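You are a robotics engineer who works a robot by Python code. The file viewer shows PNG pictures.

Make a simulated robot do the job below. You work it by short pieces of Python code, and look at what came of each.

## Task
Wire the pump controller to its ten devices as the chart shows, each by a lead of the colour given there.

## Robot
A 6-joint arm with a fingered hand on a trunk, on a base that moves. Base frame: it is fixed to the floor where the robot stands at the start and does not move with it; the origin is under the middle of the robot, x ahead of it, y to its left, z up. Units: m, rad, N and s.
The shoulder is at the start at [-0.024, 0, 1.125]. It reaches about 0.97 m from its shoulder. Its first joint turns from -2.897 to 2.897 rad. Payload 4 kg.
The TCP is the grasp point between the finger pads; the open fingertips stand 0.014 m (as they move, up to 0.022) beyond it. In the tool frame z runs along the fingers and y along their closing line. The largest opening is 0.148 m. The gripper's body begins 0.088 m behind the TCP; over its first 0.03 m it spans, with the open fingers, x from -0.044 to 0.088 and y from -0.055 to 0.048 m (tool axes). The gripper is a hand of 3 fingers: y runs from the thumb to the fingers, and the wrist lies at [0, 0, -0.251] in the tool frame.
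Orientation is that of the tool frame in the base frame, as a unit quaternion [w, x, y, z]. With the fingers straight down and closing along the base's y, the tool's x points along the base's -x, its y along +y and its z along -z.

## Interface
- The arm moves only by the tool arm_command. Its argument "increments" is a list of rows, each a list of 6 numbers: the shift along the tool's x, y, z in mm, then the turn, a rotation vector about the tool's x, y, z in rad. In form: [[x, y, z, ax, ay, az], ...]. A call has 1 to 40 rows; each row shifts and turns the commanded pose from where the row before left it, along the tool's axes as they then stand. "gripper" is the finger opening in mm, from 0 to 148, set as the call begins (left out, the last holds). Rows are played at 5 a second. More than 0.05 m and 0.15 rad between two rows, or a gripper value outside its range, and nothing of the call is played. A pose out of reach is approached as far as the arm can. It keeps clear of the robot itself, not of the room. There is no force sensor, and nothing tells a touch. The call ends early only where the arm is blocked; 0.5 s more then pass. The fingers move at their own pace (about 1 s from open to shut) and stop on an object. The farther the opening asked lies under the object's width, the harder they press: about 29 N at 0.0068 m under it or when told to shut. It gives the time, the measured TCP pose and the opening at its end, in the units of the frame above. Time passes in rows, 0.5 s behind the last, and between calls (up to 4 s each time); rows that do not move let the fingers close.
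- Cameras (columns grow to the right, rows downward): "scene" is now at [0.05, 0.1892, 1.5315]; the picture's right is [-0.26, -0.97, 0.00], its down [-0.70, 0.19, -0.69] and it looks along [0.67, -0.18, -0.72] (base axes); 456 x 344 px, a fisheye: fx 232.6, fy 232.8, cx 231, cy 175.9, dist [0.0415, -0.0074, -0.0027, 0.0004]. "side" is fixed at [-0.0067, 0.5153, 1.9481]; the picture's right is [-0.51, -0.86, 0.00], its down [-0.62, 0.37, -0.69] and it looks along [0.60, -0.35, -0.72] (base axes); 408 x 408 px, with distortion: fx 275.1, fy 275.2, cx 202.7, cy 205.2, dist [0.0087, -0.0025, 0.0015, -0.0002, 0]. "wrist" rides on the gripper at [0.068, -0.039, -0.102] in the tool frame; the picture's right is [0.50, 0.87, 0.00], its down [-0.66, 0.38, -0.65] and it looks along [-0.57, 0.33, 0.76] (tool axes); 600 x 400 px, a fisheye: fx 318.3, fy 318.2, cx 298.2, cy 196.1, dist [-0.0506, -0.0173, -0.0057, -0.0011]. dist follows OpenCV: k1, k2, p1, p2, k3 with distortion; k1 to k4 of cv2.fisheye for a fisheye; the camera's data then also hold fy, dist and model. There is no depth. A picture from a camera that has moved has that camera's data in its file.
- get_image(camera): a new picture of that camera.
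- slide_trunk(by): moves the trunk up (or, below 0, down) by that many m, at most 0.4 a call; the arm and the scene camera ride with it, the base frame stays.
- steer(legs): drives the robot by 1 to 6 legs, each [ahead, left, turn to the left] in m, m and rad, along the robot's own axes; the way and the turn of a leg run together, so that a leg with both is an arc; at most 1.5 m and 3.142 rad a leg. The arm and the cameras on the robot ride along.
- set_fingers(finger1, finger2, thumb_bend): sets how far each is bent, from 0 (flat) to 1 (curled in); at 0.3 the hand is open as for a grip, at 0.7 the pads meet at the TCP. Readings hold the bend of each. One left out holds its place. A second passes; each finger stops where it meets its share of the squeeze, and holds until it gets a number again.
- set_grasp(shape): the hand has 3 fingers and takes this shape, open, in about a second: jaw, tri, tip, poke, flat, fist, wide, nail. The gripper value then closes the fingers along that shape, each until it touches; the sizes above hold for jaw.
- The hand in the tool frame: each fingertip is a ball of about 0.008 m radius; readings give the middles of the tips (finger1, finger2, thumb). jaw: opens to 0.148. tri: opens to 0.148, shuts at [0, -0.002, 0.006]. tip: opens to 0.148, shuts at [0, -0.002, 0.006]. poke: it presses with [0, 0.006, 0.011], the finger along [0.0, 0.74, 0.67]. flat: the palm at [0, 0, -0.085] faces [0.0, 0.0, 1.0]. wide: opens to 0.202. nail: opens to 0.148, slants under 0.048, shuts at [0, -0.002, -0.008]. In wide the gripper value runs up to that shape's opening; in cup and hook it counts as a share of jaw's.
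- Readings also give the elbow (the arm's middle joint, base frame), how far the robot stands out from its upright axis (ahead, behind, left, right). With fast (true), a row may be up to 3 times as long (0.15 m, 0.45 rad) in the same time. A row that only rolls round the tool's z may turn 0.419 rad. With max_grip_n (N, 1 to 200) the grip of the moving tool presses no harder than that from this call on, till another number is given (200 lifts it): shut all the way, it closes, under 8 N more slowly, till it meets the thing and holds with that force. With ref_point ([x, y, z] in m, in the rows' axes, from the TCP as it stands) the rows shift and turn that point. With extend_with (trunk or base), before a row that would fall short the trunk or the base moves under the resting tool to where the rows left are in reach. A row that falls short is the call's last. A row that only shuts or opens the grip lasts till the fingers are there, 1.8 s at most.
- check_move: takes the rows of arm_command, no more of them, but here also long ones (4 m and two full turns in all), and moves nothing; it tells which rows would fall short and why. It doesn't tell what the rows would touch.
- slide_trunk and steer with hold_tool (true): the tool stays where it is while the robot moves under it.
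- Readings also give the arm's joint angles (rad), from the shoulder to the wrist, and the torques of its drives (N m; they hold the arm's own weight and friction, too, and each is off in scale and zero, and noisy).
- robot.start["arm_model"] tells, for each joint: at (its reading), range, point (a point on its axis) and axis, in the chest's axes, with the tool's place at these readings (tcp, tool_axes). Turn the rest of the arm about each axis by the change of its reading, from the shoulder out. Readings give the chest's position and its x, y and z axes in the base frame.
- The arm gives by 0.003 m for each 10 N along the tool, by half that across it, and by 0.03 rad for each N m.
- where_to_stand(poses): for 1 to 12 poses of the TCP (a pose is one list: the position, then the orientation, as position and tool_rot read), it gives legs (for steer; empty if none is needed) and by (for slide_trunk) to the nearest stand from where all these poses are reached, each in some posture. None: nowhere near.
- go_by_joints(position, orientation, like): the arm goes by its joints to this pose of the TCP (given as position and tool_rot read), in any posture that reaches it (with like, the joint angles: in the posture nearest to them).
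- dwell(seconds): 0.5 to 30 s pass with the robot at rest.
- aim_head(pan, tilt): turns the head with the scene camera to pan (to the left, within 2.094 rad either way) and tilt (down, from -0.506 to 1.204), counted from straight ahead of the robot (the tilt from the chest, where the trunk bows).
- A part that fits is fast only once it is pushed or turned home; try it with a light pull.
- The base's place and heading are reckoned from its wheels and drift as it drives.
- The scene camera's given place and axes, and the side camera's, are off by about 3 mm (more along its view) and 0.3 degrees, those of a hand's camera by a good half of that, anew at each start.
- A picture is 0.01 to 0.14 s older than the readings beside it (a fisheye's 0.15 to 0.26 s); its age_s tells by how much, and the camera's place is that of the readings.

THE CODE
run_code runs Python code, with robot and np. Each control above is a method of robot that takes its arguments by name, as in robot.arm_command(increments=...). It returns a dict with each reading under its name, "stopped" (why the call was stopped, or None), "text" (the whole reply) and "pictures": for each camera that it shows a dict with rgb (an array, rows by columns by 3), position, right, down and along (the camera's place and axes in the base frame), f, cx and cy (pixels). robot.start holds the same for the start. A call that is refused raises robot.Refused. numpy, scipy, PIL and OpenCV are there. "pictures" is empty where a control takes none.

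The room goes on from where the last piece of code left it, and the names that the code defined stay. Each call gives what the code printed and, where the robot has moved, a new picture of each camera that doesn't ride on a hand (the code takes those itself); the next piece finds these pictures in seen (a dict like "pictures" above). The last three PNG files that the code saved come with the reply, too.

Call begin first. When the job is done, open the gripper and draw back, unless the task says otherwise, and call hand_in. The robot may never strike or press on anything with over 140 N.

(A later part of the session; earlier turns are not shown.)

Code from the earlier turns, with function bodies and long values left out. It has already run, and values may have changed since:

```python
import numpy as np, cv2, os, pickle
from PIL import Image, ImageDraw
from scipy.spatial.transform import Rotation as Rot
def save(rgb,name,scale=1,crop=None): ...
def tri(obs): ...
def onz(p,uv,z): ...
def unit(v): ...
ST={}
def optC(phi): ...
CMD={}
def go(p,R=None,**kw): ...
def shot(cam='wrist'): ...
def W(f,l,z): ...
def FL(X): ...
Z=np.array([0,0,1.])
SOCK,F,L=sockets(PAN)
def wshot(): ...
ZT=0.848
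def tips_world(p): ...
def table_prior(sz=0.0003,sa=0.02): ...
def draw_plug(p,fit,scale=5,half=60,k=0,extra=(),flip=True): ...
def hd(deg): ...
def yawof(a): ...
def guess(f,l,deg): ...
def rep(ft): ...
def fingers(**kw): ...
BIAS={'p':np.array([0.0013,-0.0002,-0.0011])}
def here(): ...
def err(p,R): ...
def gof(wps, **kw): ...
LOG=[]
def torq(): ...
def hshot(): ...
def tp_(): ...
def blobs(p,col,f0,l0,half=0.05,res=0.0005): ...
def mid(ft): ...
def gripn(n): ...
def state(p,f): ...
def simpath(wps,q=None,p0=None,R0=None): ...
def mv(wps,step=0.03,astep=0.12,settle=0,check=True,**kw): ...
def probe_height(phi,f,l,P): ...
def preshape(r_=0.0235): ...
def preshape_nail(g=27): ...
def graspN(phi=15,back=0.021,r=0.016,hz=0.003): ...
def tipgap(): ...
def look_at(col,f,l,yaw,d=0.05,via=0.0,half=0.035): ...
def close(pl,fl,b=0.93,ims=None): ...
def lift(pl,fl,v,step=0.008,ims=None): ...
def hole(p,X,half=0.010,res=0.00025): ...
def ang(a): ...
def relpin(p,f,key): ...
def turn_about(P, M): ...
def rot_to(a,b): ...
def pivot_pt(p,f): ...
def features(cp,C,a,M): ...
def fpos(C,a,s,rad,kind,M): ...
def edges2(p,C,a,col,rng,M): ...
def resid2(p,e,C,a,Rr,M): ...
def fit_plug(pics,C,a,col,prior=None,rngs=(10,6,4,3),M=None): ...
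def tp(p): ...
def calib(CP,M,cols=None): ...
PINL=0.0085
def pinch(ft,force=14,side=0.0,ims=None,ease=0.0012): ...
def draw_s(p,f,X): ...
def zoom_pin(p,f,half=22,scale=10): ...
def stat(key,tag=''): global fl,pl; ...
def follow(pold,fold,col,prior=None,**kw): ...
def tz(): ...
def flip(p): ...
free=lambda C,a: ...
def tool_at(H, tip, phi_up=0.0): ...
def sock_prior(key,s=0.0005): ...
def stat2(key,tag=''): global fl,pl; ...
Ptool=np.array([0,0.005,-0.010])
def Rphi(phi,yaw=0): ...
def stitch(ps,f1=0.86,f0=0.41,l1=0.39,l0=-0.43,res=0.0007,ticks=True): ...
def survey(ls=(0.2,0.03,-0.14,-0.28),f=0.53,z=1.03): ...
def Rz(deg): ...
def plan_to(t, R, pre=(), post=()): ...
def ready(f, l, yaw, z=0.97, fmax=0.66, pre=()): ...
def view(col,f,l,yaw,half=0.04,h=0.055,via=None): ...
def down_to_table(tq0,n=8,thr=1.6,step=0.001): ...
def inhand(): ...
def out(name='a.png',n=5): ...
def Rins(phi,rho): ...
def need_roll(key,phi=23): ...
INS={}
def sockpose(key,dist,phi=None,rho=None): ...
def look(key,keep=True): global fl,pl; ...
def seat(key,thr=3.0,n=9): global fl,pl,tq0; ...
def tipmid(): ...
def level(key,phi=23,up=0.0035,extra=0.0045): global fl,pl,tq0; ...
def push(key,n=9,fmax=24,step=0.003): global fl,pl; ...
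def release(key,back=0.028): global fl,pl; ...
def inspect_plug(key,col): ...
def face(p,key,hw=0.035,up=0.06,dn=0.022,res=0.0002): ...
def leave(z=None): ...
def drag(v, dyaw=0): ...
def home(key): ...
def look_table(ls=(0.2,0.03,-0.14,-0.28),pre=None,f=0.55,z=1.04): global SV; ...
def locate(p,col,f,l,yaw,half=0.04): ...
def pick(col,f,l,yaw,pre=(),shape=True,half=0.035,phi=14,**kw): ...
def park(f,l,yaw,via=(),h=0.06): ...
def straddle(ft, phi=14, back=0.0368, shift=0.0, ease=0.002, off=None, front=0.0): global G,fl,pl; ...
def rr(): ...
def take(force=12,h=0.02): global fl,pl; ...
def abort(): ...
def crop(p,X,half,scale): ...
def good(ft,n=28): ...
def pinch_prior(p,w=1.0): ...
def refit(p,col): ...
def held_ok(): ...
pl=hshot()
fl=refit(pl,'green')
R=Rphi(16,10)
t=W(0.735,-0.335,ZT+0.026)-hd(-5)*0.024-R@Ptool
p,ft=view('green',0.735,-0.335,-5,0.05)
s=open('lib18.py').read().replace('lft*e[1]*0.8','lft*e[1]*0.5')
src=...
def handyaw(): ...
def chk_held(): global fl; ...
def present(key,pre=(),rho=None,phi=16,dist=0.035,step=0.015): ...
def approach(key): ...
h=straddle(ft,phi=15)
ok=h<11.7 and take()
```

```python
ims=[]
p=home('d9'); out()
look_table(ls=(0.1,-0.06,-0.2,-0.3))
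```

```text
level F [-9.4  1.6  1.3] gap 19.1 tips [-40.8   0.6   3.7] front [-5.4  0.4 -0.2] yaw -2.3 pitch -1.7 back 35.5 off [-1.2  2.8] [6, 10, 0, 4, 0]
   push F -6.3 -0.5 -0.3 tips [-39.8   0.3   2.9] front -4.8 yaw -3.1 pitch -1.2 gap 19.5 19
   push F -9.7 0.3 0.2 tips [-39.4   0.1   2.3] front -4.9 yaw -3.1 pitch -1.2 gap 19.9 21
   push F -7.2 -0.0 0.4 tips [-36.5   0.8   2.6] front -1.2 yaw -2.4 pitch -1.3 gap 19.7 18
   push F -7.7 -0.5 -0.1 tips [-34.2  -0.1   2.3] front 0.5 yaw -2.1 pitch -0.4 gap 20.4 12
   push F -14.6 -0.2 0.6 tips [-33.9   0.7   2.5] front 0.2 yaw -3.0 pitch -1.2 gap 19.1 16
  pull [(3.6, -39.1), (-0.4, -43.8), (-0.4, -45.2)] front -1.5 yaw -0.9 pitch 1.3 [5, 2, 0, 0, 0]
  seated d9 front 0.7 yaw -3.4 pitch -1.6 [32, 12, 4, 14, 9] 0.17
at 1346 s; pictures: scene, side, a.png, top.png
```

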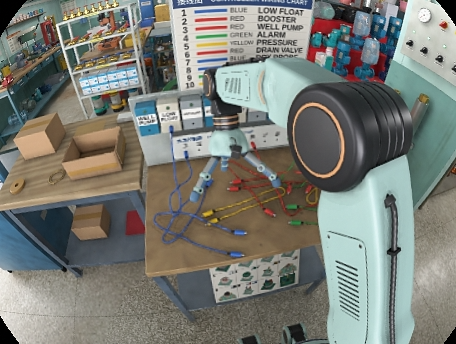

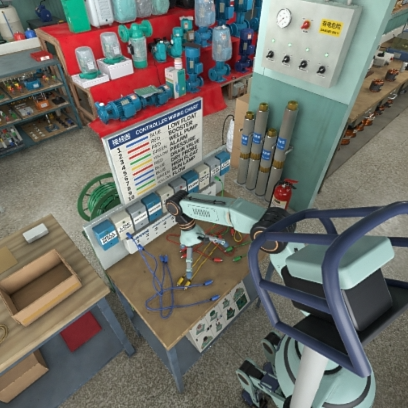

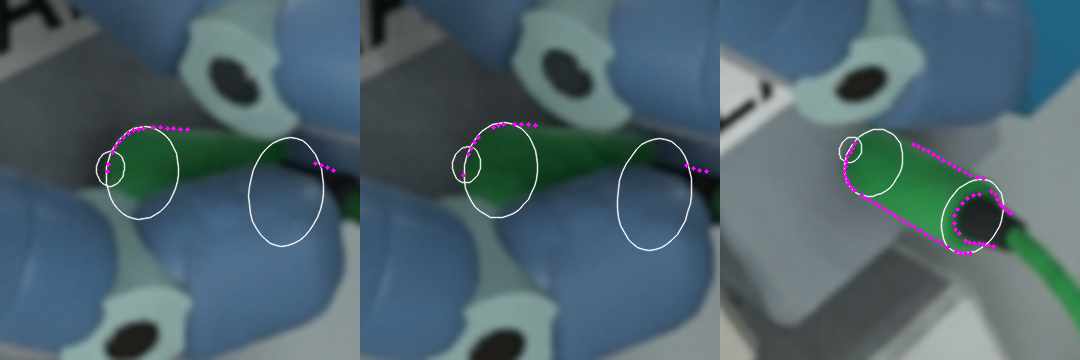

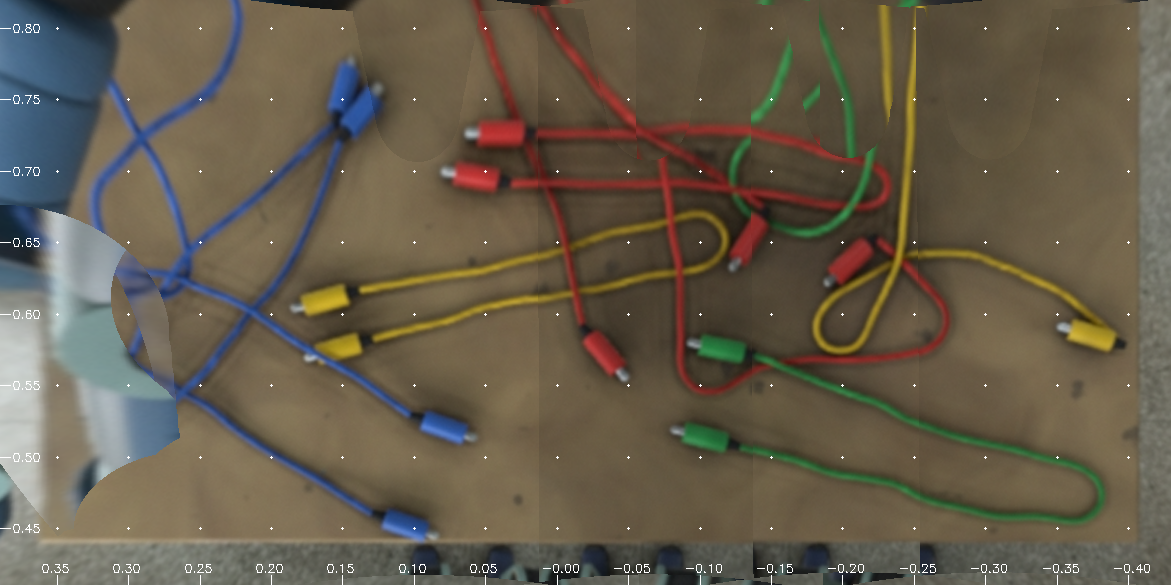

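```python
ims=[]
ready(0.64,0.12,-30,z=0.99)
p,ft=view('blue',0.742,0.136,-42,0.028,h=0.06)
ft=fit_plug(p,*guess(0.742,0.136,-42),'blue',prior=table_prior()); rep(ft)
ft2=fit_plug(p,*guess(0.755,0.149,-12),'blue',prior=table_prior()); rep(ft2)
save(flip(p),'w.png',1.5); save(np.hstack([draw_plug(p,ft,4),draw_plug(p,ft2,4)]),'a.png')
```

```text
([(20.6, -8.2), (19.7, -7.9), (-28.1, -39.5)], [0.69, 0.69, 1.0])
  plug mid [0.741  0.1367 0.8548] yaw -37.6 pitch 0.8 n 73 [29, 20, 8, 7, 9] med 0.16 []
  plug mid [0.741  0.1367 0.8548] yaw -37.6 pitch 0.8 n 73 [29, 20, 8, 7, 9] med 0.16 []
  plug mid [0.7555 0.1491 0.855 ] yaw -15.2 pitch 0.1 n 73 [31, 20, 4, 9, 9] med 0.18 []
at 1359 s; pictures: scene, side, w.png, a.png
```

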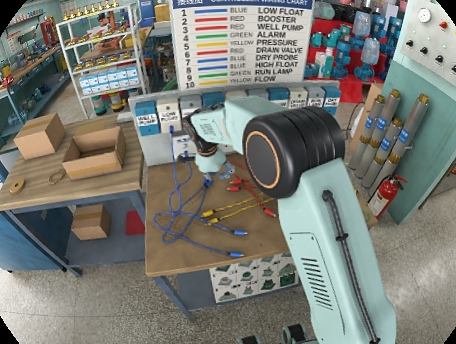

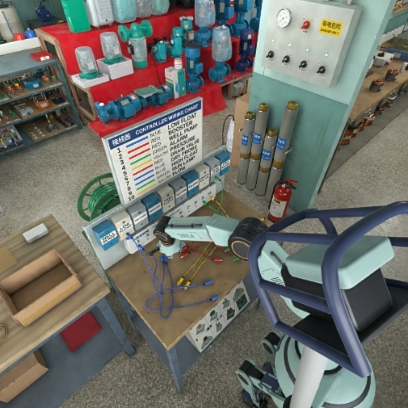

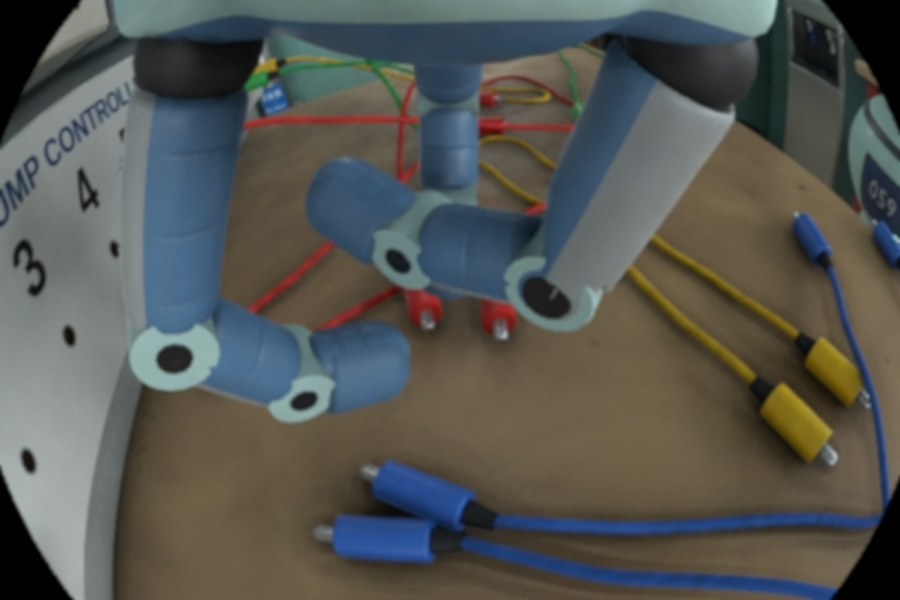

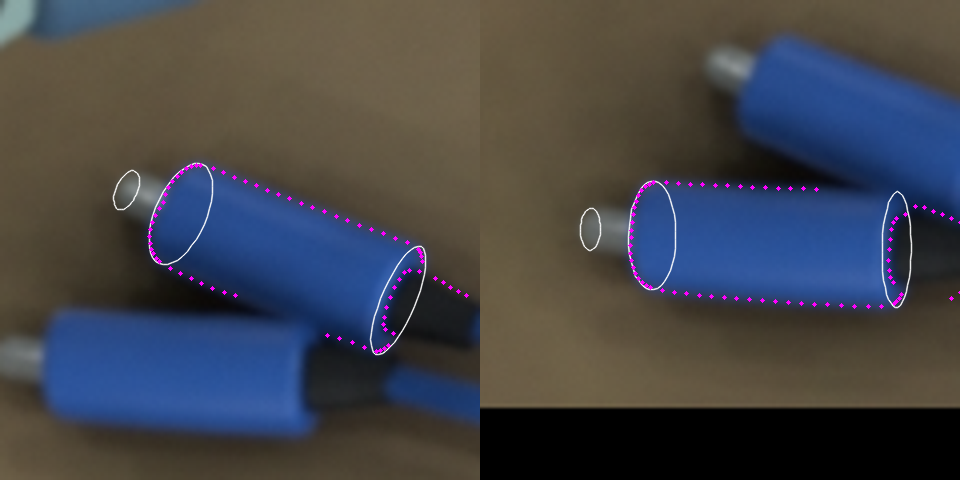

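```python
ims=[]
h=straddle(ft,back=0.055,shift=-0.0105,ease=0.001,off=(0.0,0.0,0.03))
p,ftr=drag(-np.cross(Z,hd(-38))*0.045,10)
ft=locate(p,'blue',0.7555,0.149,-15,0.03); rep(ft)
out(); save(flip(p),'w.png',1.5)
```

```text
plug mid [0.7406 0.136  0.855 ] yaw -36.2 pitch -0.2 n 15 [5, 10, 0, 0, 0] med 0.16 []
  down [11.7 11.3] 1.9 [12.2 11.9] hand [51.4 -8.1  5. ] [18, 17, 4, 6, 5]
  plug mid [0.7266 0.098  0.8549] yaw -21.2 pitch 0.3 n 79 [36, 20, 8, 6, 9] med 0.16 []
  plug mid [0.7353 0.1289 0.855 ] yaw 28.6 pitch -0.2 n 30 [28, 0, 2, 0, 0] med 0.11 []
at 1373 s; pictures: scene, side, a.png, w.png
```

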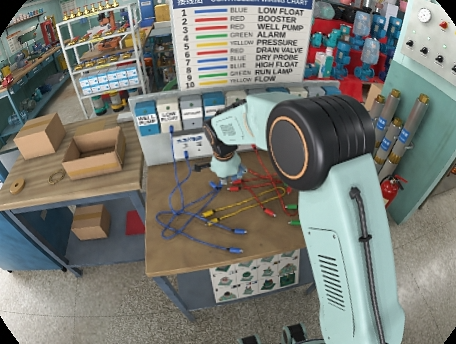

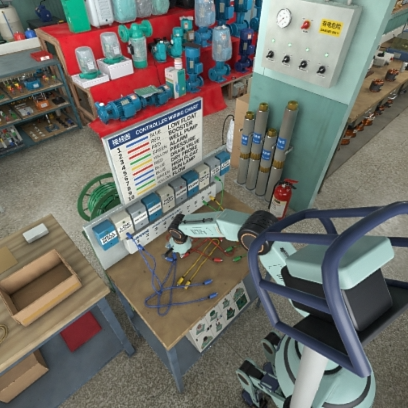

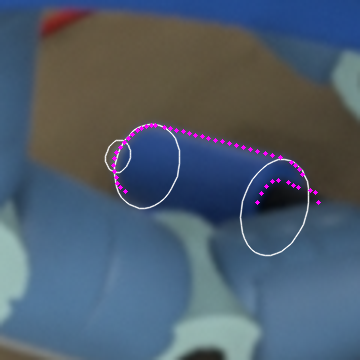

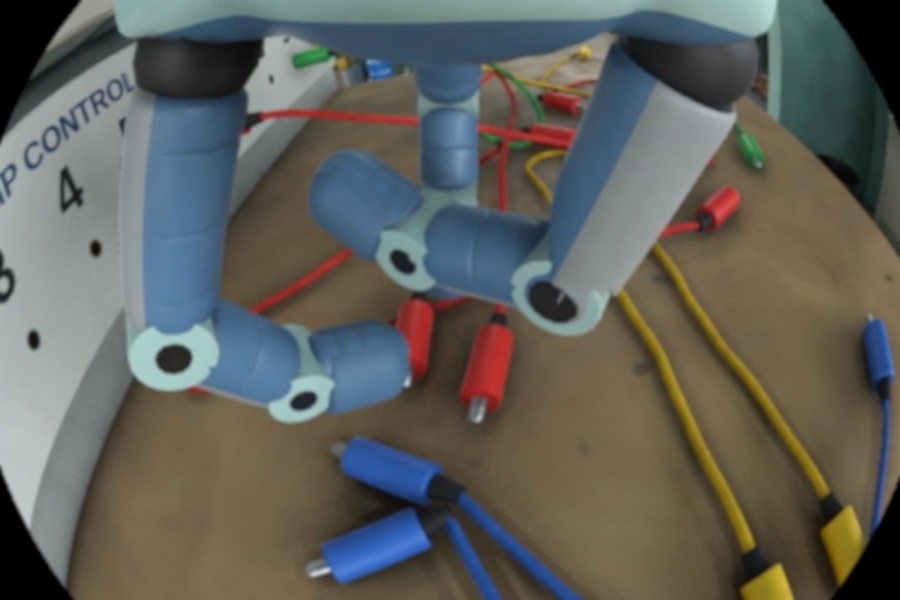

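```python
ims=[]
c=[fit_plug(p,*guess(f_,l_,y_),'blue',prior=table_prior()) for f_,l_,y_ in((0.735,0.125,15),(0.733,0.122,20),(0.737,0.128,10))]
ft=max(c,key=lambda f:f['n']); rep(ft); ims.append(draw_plug(p,ft,3))
p,ft=view('blue',*mid(ft),0.025); good(ft,50); ims.append(draw_plug(p,ft,3))
h=straddle(ft,off='no',front=0.04)
out(); save(flip(pl),'w.png',1.5)
```

```text
plug mid [0.728  0.1249 0.8549] yaw 28.5 pitch 0.1 n 64 [36, 20, 8, 0, 0] med 0.15 []
  plug mid [0.7277 0.126  0.8551] yaw 28.3 pitch -0.6 n 75 [36, 20, 8, 2, 9] med 0.24 []
  down [11.6 11.9] 2.4 [12.2 11.7] hand [30.9  0.8  4.9] [12, 20, 0, 3, 9]
  trimmed [31.6  1.2  5.6] [13.4 12.9]
at 1386 s; pictures: scene, side, a.png, w.png
```

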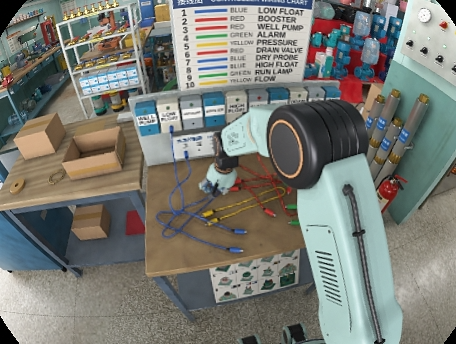

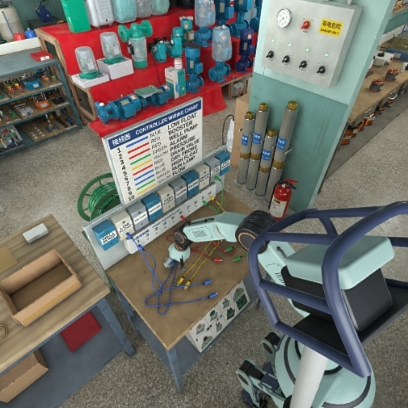

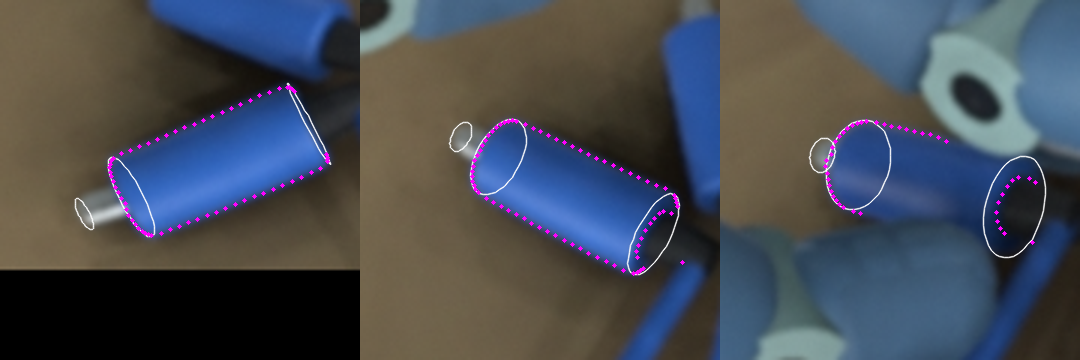

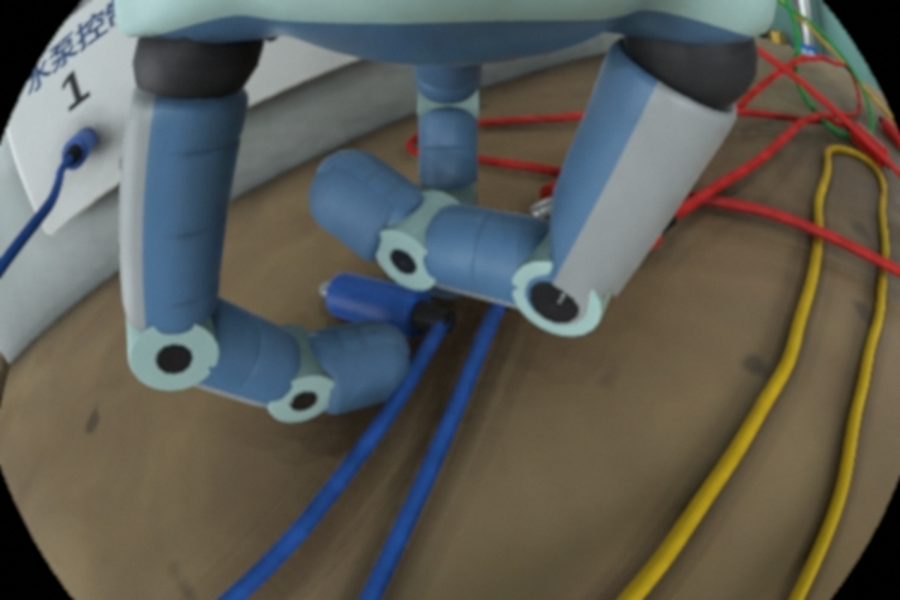

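```python
ims=[]
go(CMD['p']-Z*0.0015)
ok=take(); print(ok,handyaw())
p=hshot(); out() if ims else None; save(flip(p),'w.png',1.5)
```

```text
lag [14.3, 19.5] [11.8 11.8]
  light [(11.4, -11.1), (19.5, -8.4)] gap 27.5 [13.5 11.8] [13.5 11.8]
  LIGHT PINCH BAD
False 0.0392756104550348
at 1394 s; pictures: scene, side, w.png
```

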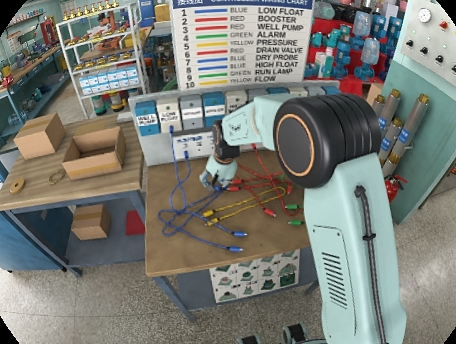

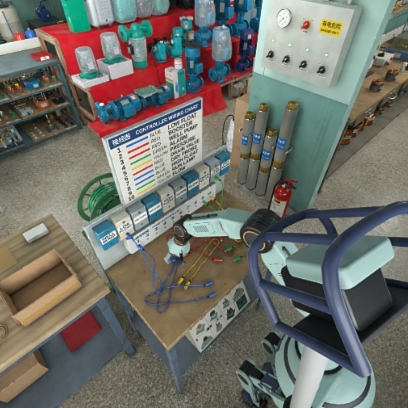

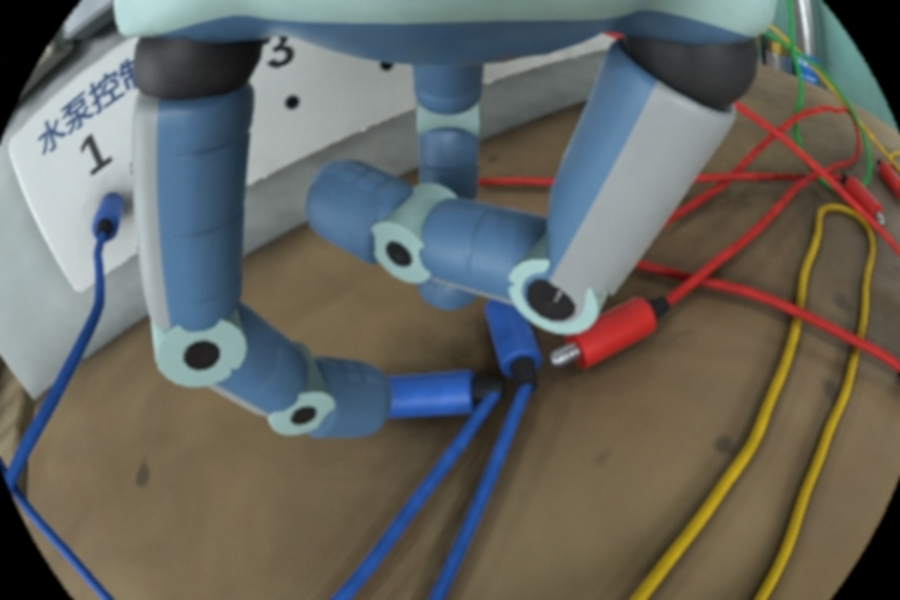

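```python
src='''
def shift_plug(ft,f,l,yaw,back=0.012,off='no',via=(),force=8,h=0.012):
    # take a plug by its body, carry it low and lay it down at f,l,yaw
    global pl,fl
    col=ft['col']; hh=straddle(ft,phi=14,back=back,off=off)
    if hh>13.5: print('  BLOCKED'); go(CMD['p']+Z*0.03); return None,None
    go(CMD['p']+Z*0.001); fingers(finger1=0.95,finger2=0.95); go(CMD['p'],max_grip_n=force); fingers(finger1=0.95,finger2=0.95); print('  body',tp_()[0][:2],'gap %.1f'%(tipgap()*1000),tz())
    y0=yawof(CMD['R'][:,1]); m0=tipmid(); t0=here()[0]; R0=CMD['R']; w=[(t0+Z*h,R0,0.005)]
    for f_,l_,y_ in list(via)+[(f,l,yaw)]:
        M=Rz(y_-y0); P=W(f_,l_,m0[2]+h)+hd(y_)*(0.015-back); w.append((P+M@(t0-m0),M@R0,0.008))
    gof(w,astep=0.08); print('  carried gap %.1f'%(tipgap()*1000)); go(CMD['p']+Z*(0.014-h),max_grip_n=25); fingers(finger1=0.61,finger2=0.61)
    go(CMD['p']+Z*0.045-CMD['R'][:,0]*0.03,step=0.012,settle=3); p=wshot(); ft=locate(p,col,f,l,yaw,0.04); rep(ft); return p,ft
'''
open('lib18.py','a').write(src); exec(src)
ims=[]
go(CMD['p']+Z*0.045-F*0.03-L*0.02,step=0.015); preshape_nail(27)
p,ft=view('blue',0.722,0.125,45,0.025); good(ft,50); ims.append(draw_plug(p,ft,3))
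ftr=locate(p,'blue',0.72,0.09,-40,0.025); rep(ftr)
out(); save(flip(p),'w.png',1.5)
```

```text
([(22.3, -8.1), (21.4, -7.9), (-28.3, -37.1)], [0.68, 0.68, 1.0])
  plug mid [0.7165 0.1205 0.855 ] yaw 54.5 pitch -1.0 n 73 [36, 20, 4, 4, 9] med 0.18 []
  plug mid [0.72   0.0839 0.855 ] yaw -23.3 pitch 0.1 n 75 [36, 20, 8, 2, 9] med 0.16 []
at 1405 s; pictures: scene, side, a.png, w.png
```

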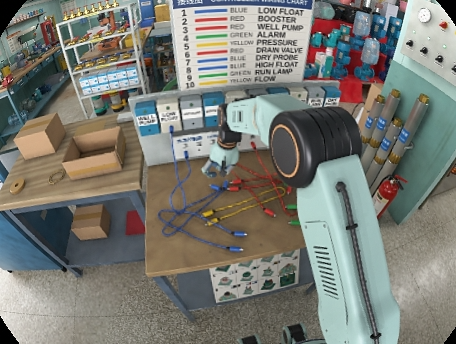

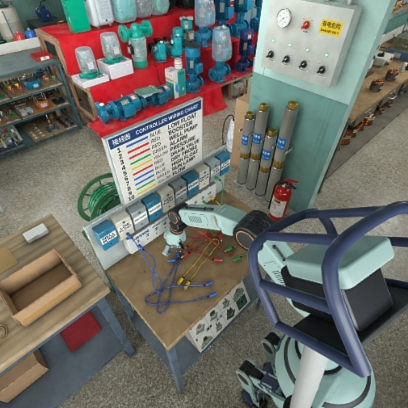

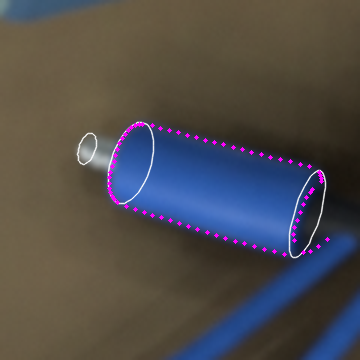

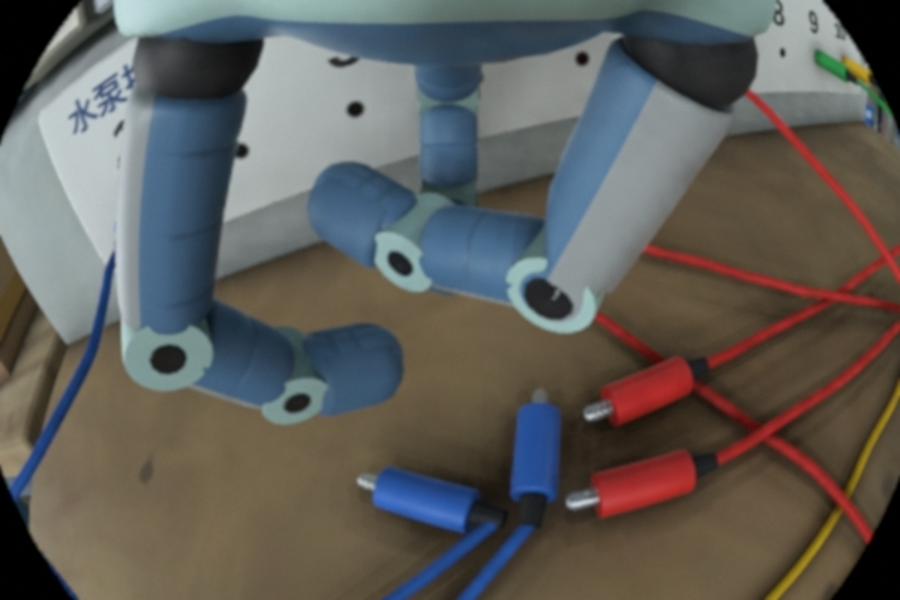

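```python
ims=[]
p,ft=shift_plug(ft,0.776,0.115,-20,via=[(0.75,0.13,20)])
out(); 
if p: save(flip(p),'w.png',1.5)
```

```text
down [9.2 9. ] 3.5 [10.2 10. ] hand [7.7 0.8 3.8] [23, 13, 4, 3, 9]
  body [(15.6, -7.8), (14.5, -8.4)] gap 26.2 [11.8 12.4]
  carried gap 25.4
  plug mid [0.7755 0.114  0.8548] yaw -34.9 pitch 0.1 n 81 [36, 20, 8, 8, 9] med 0.10 []
at 1424 s; pictures: scene, side, a.png, w.png
```

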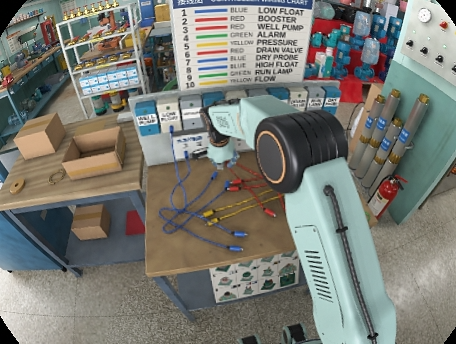

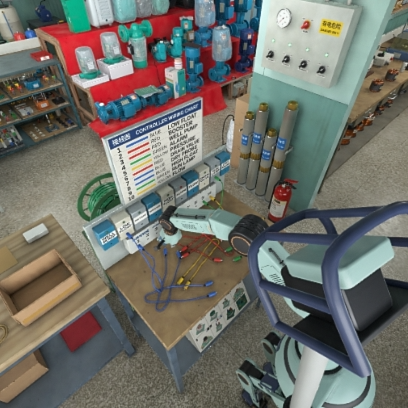

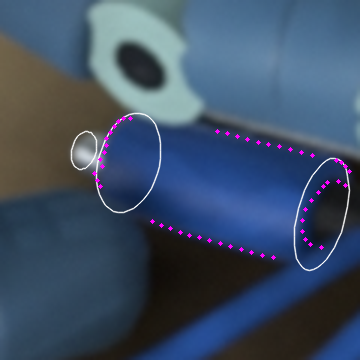

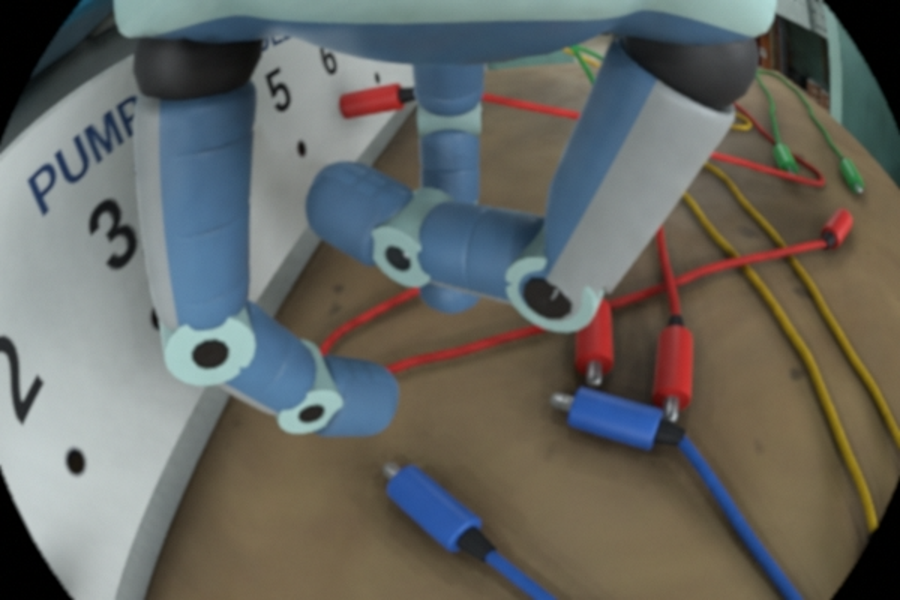

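```python
ims=[]
go(CMD['p']+Z*0.04-F*0.07,step=0.015); preshape_nail(24)
p,ft=view('blue',*mid(ft),0.025); good(ft,50)
h=straddle(ft,off=(-0.007,0.012,0.022))
ok=h<11.7 and take(); print(ok,handyaw())
def scene_top(name='s.png'):
    p=shot('scene'); q=shot('side')
    save(np.hstack([np.array(Image.fromarray(p['rgb']).crop((120,90,390,290)).resize((810,600),Image.BICUBIC)),np.array(Image.fromarray(q['rgb']).crop((95,170,295,370)).resize((600,600),Image.BICUBIC))]),name)
if ok:
    t0=here()[0]
    gof([(t0+Z*0.04-F*0.02,None),(W(0.66,0.03,0.99),Rphi(16,-70)),(W(0.62,-0.12,1.02),Rphi(16,-80))],step=0.012,astep=0.08,settle=2)
    pl,fl=follow(pl,fl,'blue'); print(np.array(inhand())*1000,handyaw(),tipgap(),fl['kinds'])
scene_top(); save(flip(pl),'w.png',1.5)
```

```text
([(20.2, -8.3), (19.9, -8.5), (-26.7, -39.8)], [0.69, 0.69, 1.0])
  plug mid [0.7764 0.1133 0.8549] yaw -34.8 pitch 0.9 n 82 [36, 20, 10, 7, 9] med 0.09 []
  plug mid [0.7756 0.1128 0.8552] yaw -38.7 pitch 1.7 n 35 [5, 7, 4, 10, 9] med 0.19 []
  down [9.2 9.2] 2.0 [10.3 10.3] hand [30.8 -0.2  3.1] [12, 20, 4, 4, 8]
  trimmed [33.3  0.   3.6] [10.6 10.6]
  light [(10.5, -13.7), (11.3, -12.7)] gap 19.5 [13.5 13. ] [10.   9.6]
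  tight [(8.8, -11.2), (10.9, -10.8)] gap 18.3 [9.1 9.2]
  up gap 18.3 yaw -34.3 pitch 11.4 [0.7868 0.1065 0.8785] hand [37.3 -0.1  5.2] [11, 11, 0, 0, 0] 0.20
True -4.136567586473252
[39.196   0.1028  5.0192] -0.735668572900917 0.01827621404996122 [18, 20, 0, 0, 0]
at 1461 s; pictures: scene, side, s.png, w.png
```

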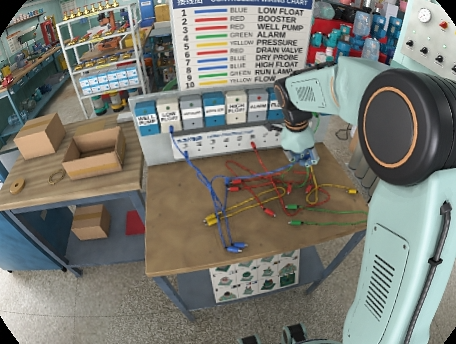

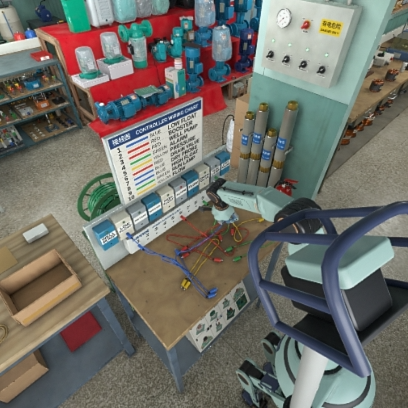

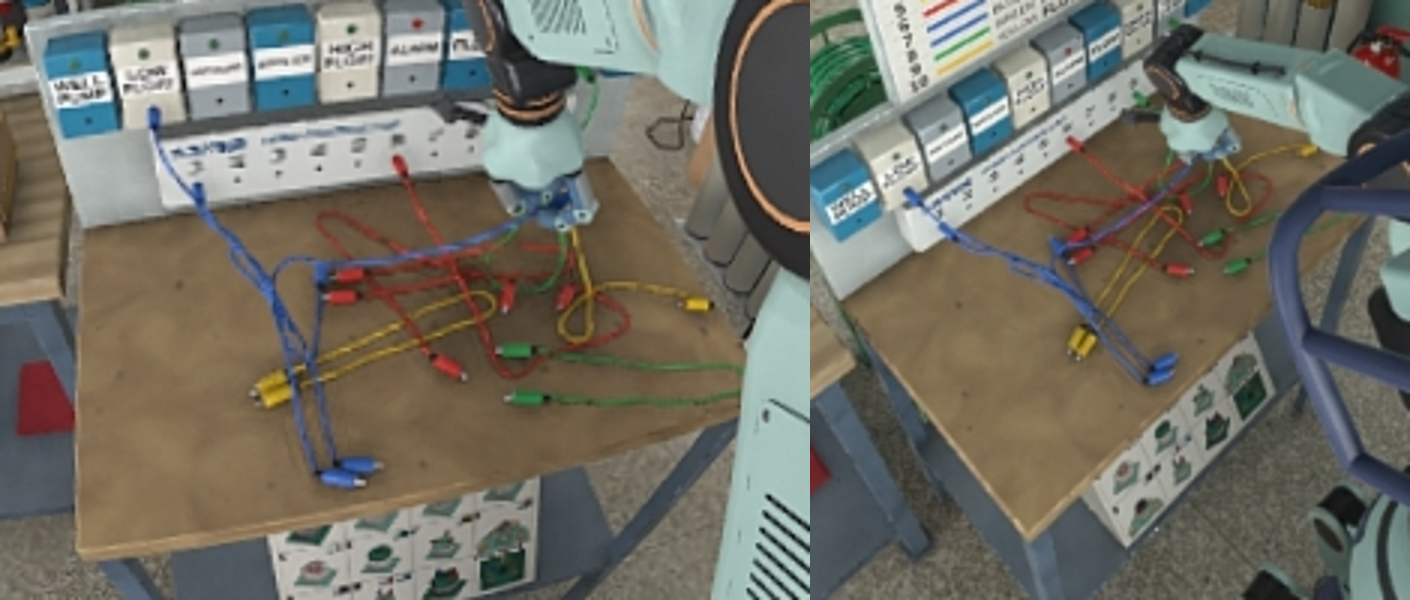

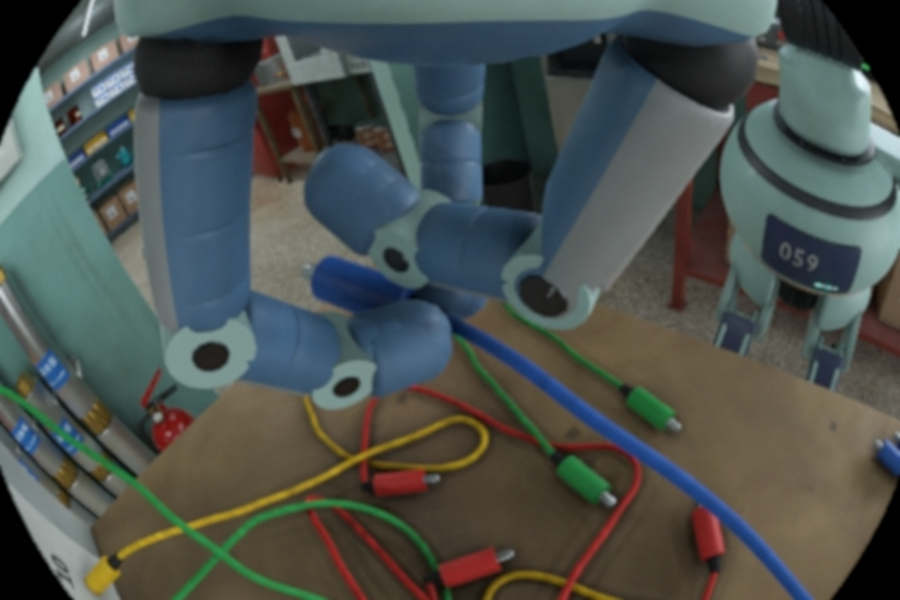

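```python
tq0=torq(); S=[]
def sc():
    p=shot('scene'); return np.array(Image.fromarray(p['rgb']).crop((140,110,320,270)).resize((540,480),Image.BICUBIC))
for l in (-0.20,-0.28,-0.35):
    gof([(W(0.60,l,1.03),Rphi(16,-80))],step=0.012,settle=1)
    pl,fl=follow(pl,fl,'blue'); print(l,(np.array(inhand())*1000).round(1),round(handyaw(),1),round(tipgap()*1000,1),fl['kinds']); S.append(sc())
    if not held_ok(): break
save(np.hstack(S),'s.png'); save(flip(pl),'w.png',1.2)
```

```text
-0.2 [40.1  0.1  5.1] 0.7 18.3 [18, 20, 0, 0, 0]
-0.28 [40.8  0.2  4.9] 2.2 17.0 [18, 20, 0, 0, 0]
-0.35 [41.1  0.3  4.8] 2.4 17.0 [18, 19, 0, 0, 0]
at 1468 s; pictures: scene, side, s.png, w.png
```

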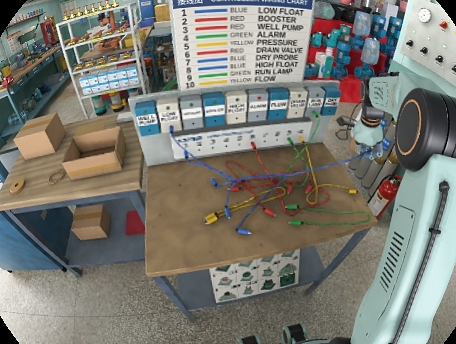

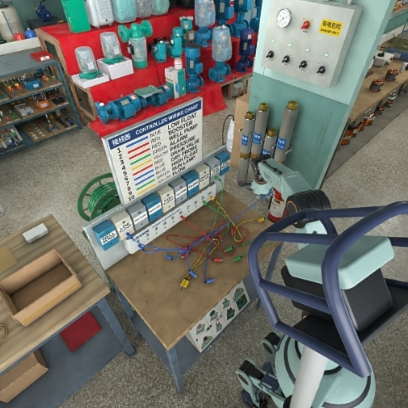

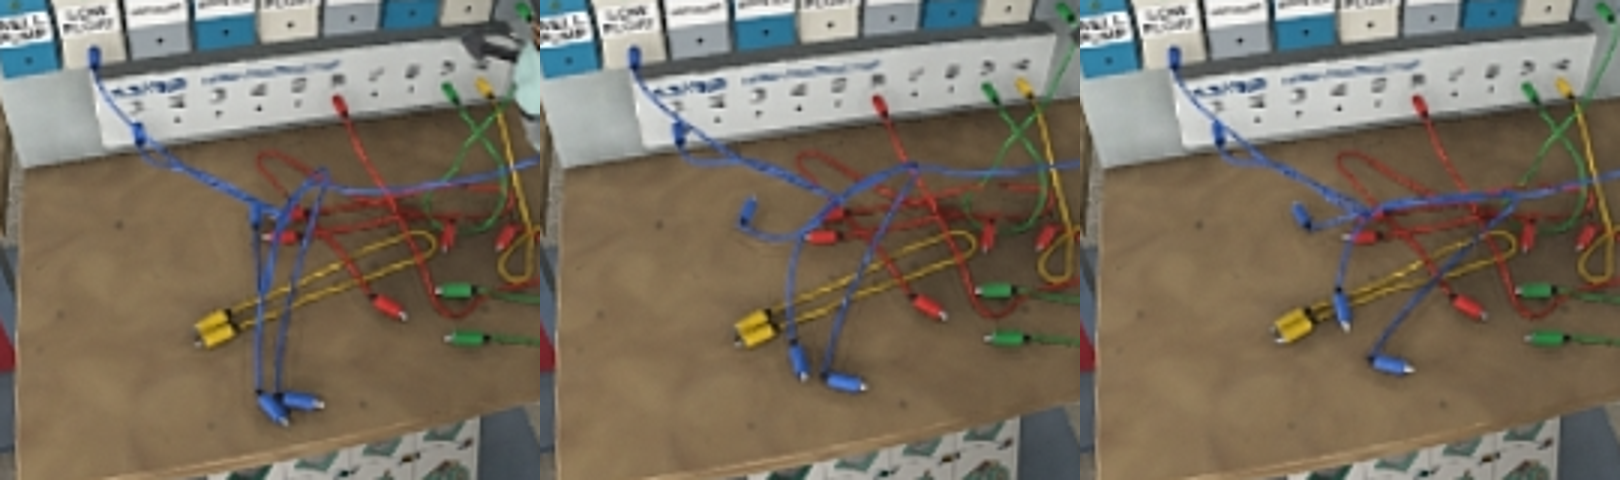

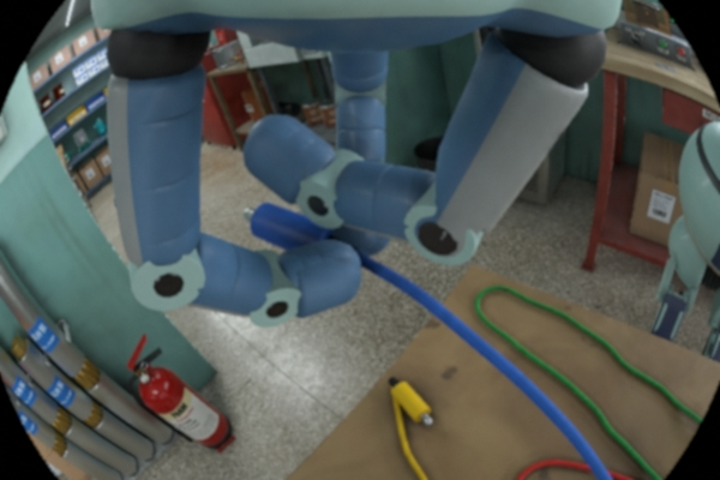

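```python
S=[]
def atpinch(P,R): return (P-R@Ptool,R)
P0=tipmid()
gof([atpinch(P0,Rphi(42,-82))],astep=0.08,settle=1)
for l,z in ((-0.41,1.06),(-0.46,1.09),(-0.50,1.12)):
    gof([atpinch(W(0.60,l,z),Rphi(42,-82))],step=0.012,settle=1)
    pl,fl=follow(pl,fl,'blue'); print(l,(np.array(inhand())*1000).round(1),round(handyaw(),1),round(tipgap()*1000,1),fl['kinds']); S.append(sc())
    if not held_ok(): break
save(np.hstack(S),'s.png'); save(flip(pl),'w.png',1.2)
```

```text
OFF TARGET [  5.2498  -2.8577 -10.8708] 0.010108891850915454 time_s: 1472.9
position: [0.6845, -0.2632, 1.0392]
tool_rot: [0.349, 0.918, 0.178, 0.066]
finger_gap: 0.0261
shape: fingers
bend: [0.75, 0.74, 1.0]
fingertips: [[0.0086, 0.0028, -0.0112], [-0.0083, 0.0041, -0.0115], [-0.0005, 0.0269, -0.0432]]
joint angles: [0.464, 0.4, 0.0, 1.518, -0.761, 0.773, 1.
Traceback (most recent call last):
  File "code152", line 7, in <module>
    gof([atpinch(W(0.60,l,z),Rphi(42,-82))],step=0.012,settle=1)
    ~~~^^^^^^^^^^^^^^^^^^^^^^^^^^^^^^^^^^^^^^^^^^^^^^^^^^^^^^^^^
RuntimeError: move failed
at 1473 s; pictures: scene, side
```

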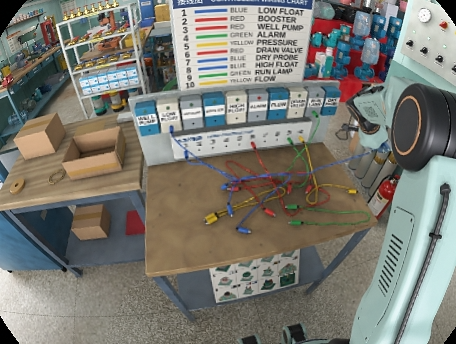

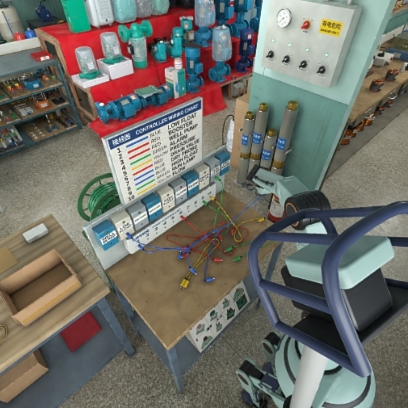

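```python
print(ST['r']['stopped'], err(CMD['p']+BIAS['p'],CMD['R']))
print([ (np.round((np.array(r['position'])-r['cmd']['p'])*1000)).tolist() for r in LOG[-400:-1:40]])
S=[]
for l,z in ((-0.41,1.06),(-0.46,1.09),(-0.50,1.12)):
    gof([atpinch(W(0.60,l,z),Rphi(42,-82))],step=0.012,settle=1)
    pl,fl=follow(pl,fl,'blue'); print(l,(np.array(inhand())*1000).round(1),round(handyaw(),1),round(tipgap()*1000,1),fl['kinds'],err(CMD['p']+BIAS['p'],CMD['R'])[0]); S.append(sc())
    if not held_ok(): break
save(np.hstack(S),'s.png'); save(flip(pl),'w.png',1.2)
```

```text
None (array([0.1, 0.5, 0.3]), array([ 1.4, -3.1, -2.4]))
[[2.0, -3.0, -4.0], [27.0, -18.0, -8.0], [9.0, 28.0, -32.0], [2.0, -2.0, -5.0], [-11.0, -5.0, -4.0], [3.0, -3.0, -3.0], [0.0, 0.0, -0.0], [-13.0, -6.0, -5.0], [3.0, -2.0, -8.0], [-0.0, -32.0, 39.0]]
-0.41 [37.4 -0.4  5. ] -0.5 17.0 [3, 4, 0, 0, 0] [0.7 1.3 1.5]
at 1475 s; pictures: scene, side, s.png, w.png
```

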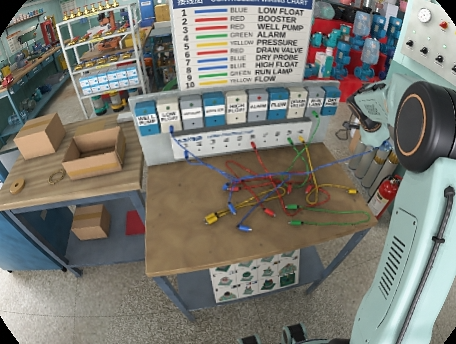

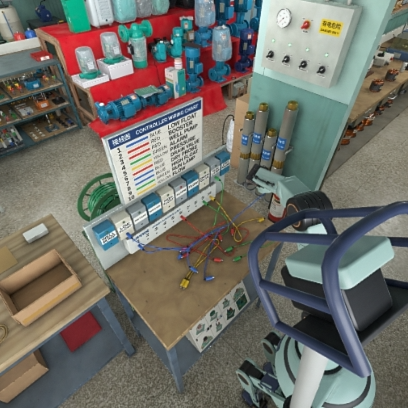

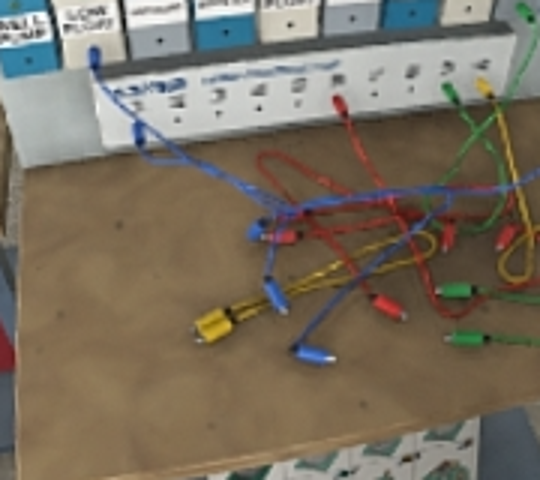

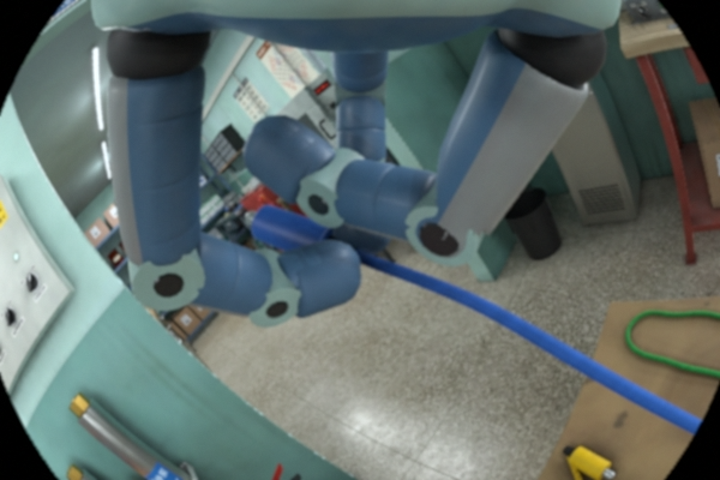

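```python
ps=shot('scene'); pq=shot('side')
X,e=tri([(ps,(390,186)),(pq,(283,190))]); print('extinguisher',FL(X),e)
print('pillar foot',FL(onz(pq,(313,215),0.0)),FL(onz(pq,(290,225),0.0)))
S=[]
for l,z in ((-0.45,1.09),(-0.49,1.13),(-0.52,1.18)):
    gof([atpinch(W(0.585,l,z),Rphi(42,-82))],step=0.01,settle=1)
    print(l,round(tipgap()*1000,1),err(CMD['p']+BIAS['p'],CMD['R'])[0]); S.append(sc())
    if tipgap()<0.0155: break
p=hshot(); save(np.hstack(S),'s.png'); save(flip(p),'w.png',1.2)
```

```text
extinguisher [ 0.8388 -1.1084  0.418 ] [0.8568095100734691, 0.8066473785109037]
pillar foot [ 0.6346 -1.4674  0.    ] [ 0.7173 -1.2054  0.    ]
-0.45 17.0 [-1.1  1.1  0.9]
-0.49 17.0 [-0.8  0.   1.9]
-0.52 18.3 [-0.6  1.7  1.5]
at 1480 s; pictures: scene, side, s.png, w.png
```

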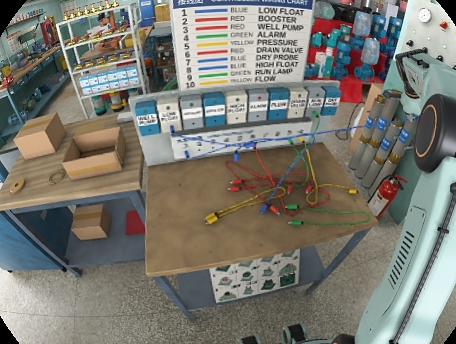

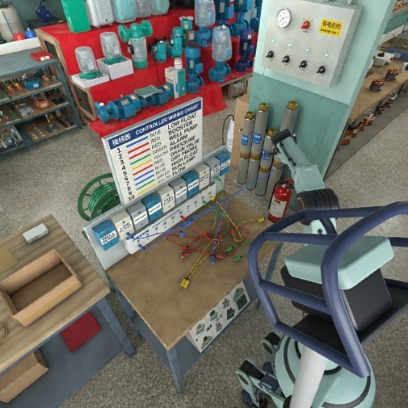

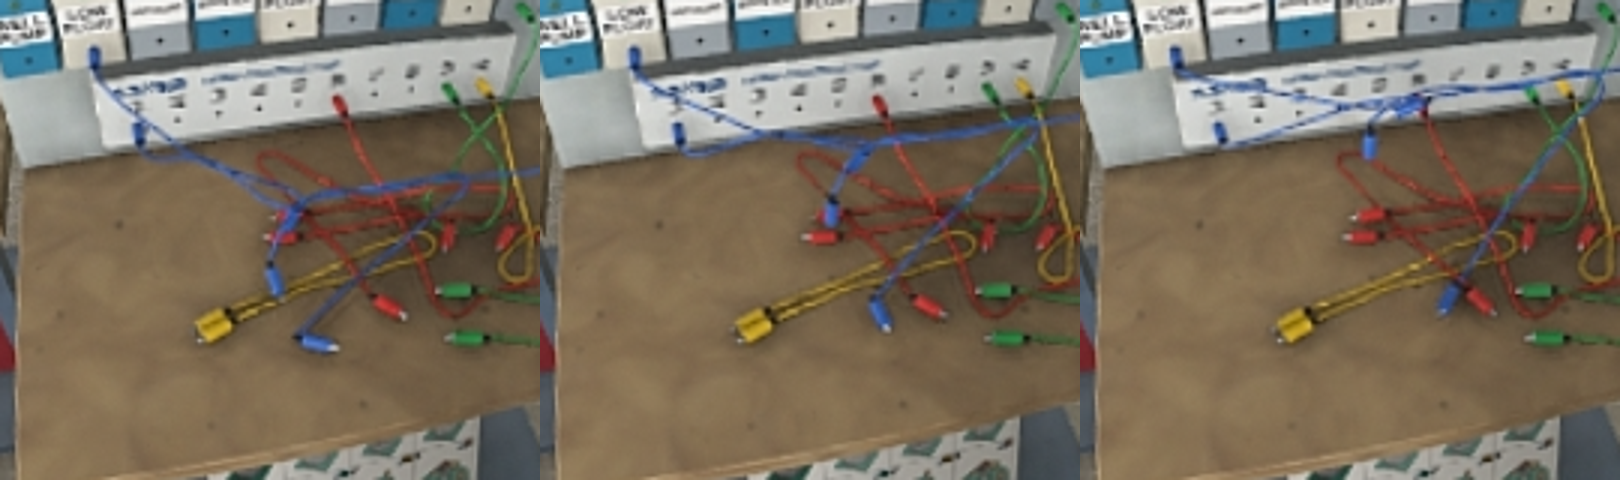

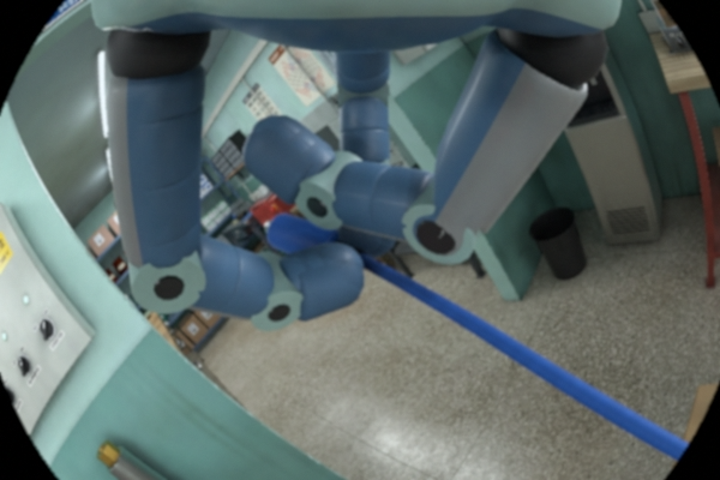

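```python
S=[]
def sc2():
    p=shot('scene'); q=shot('side')
    return np.vstack([np.array(Image.fromarray(p['rgb']).crop((160,120,320,230)).resize((560,385),Image.BICUBIC)),np.array(Image.fromarray(q['rgb']).crop((120,200,248,288)).resize((560,385),Image.BICUBIC))])
S.append(sc2())
gof([atpinch(W(0.585,-0.40,1.06),Rphi(42,-82))],step=0.03,settle=2); S.append(sc2())
gof([atpinch(W(0.50,-0.47,1.04),Rphi(38,-95))],step=0.015,settle=2); S.append(sc2())
print(tipgap())
save(np.hstack(S),'s.png')
```

```text
0.01832184488527288
at 1485 s; pictures: scene, side, s.png
```

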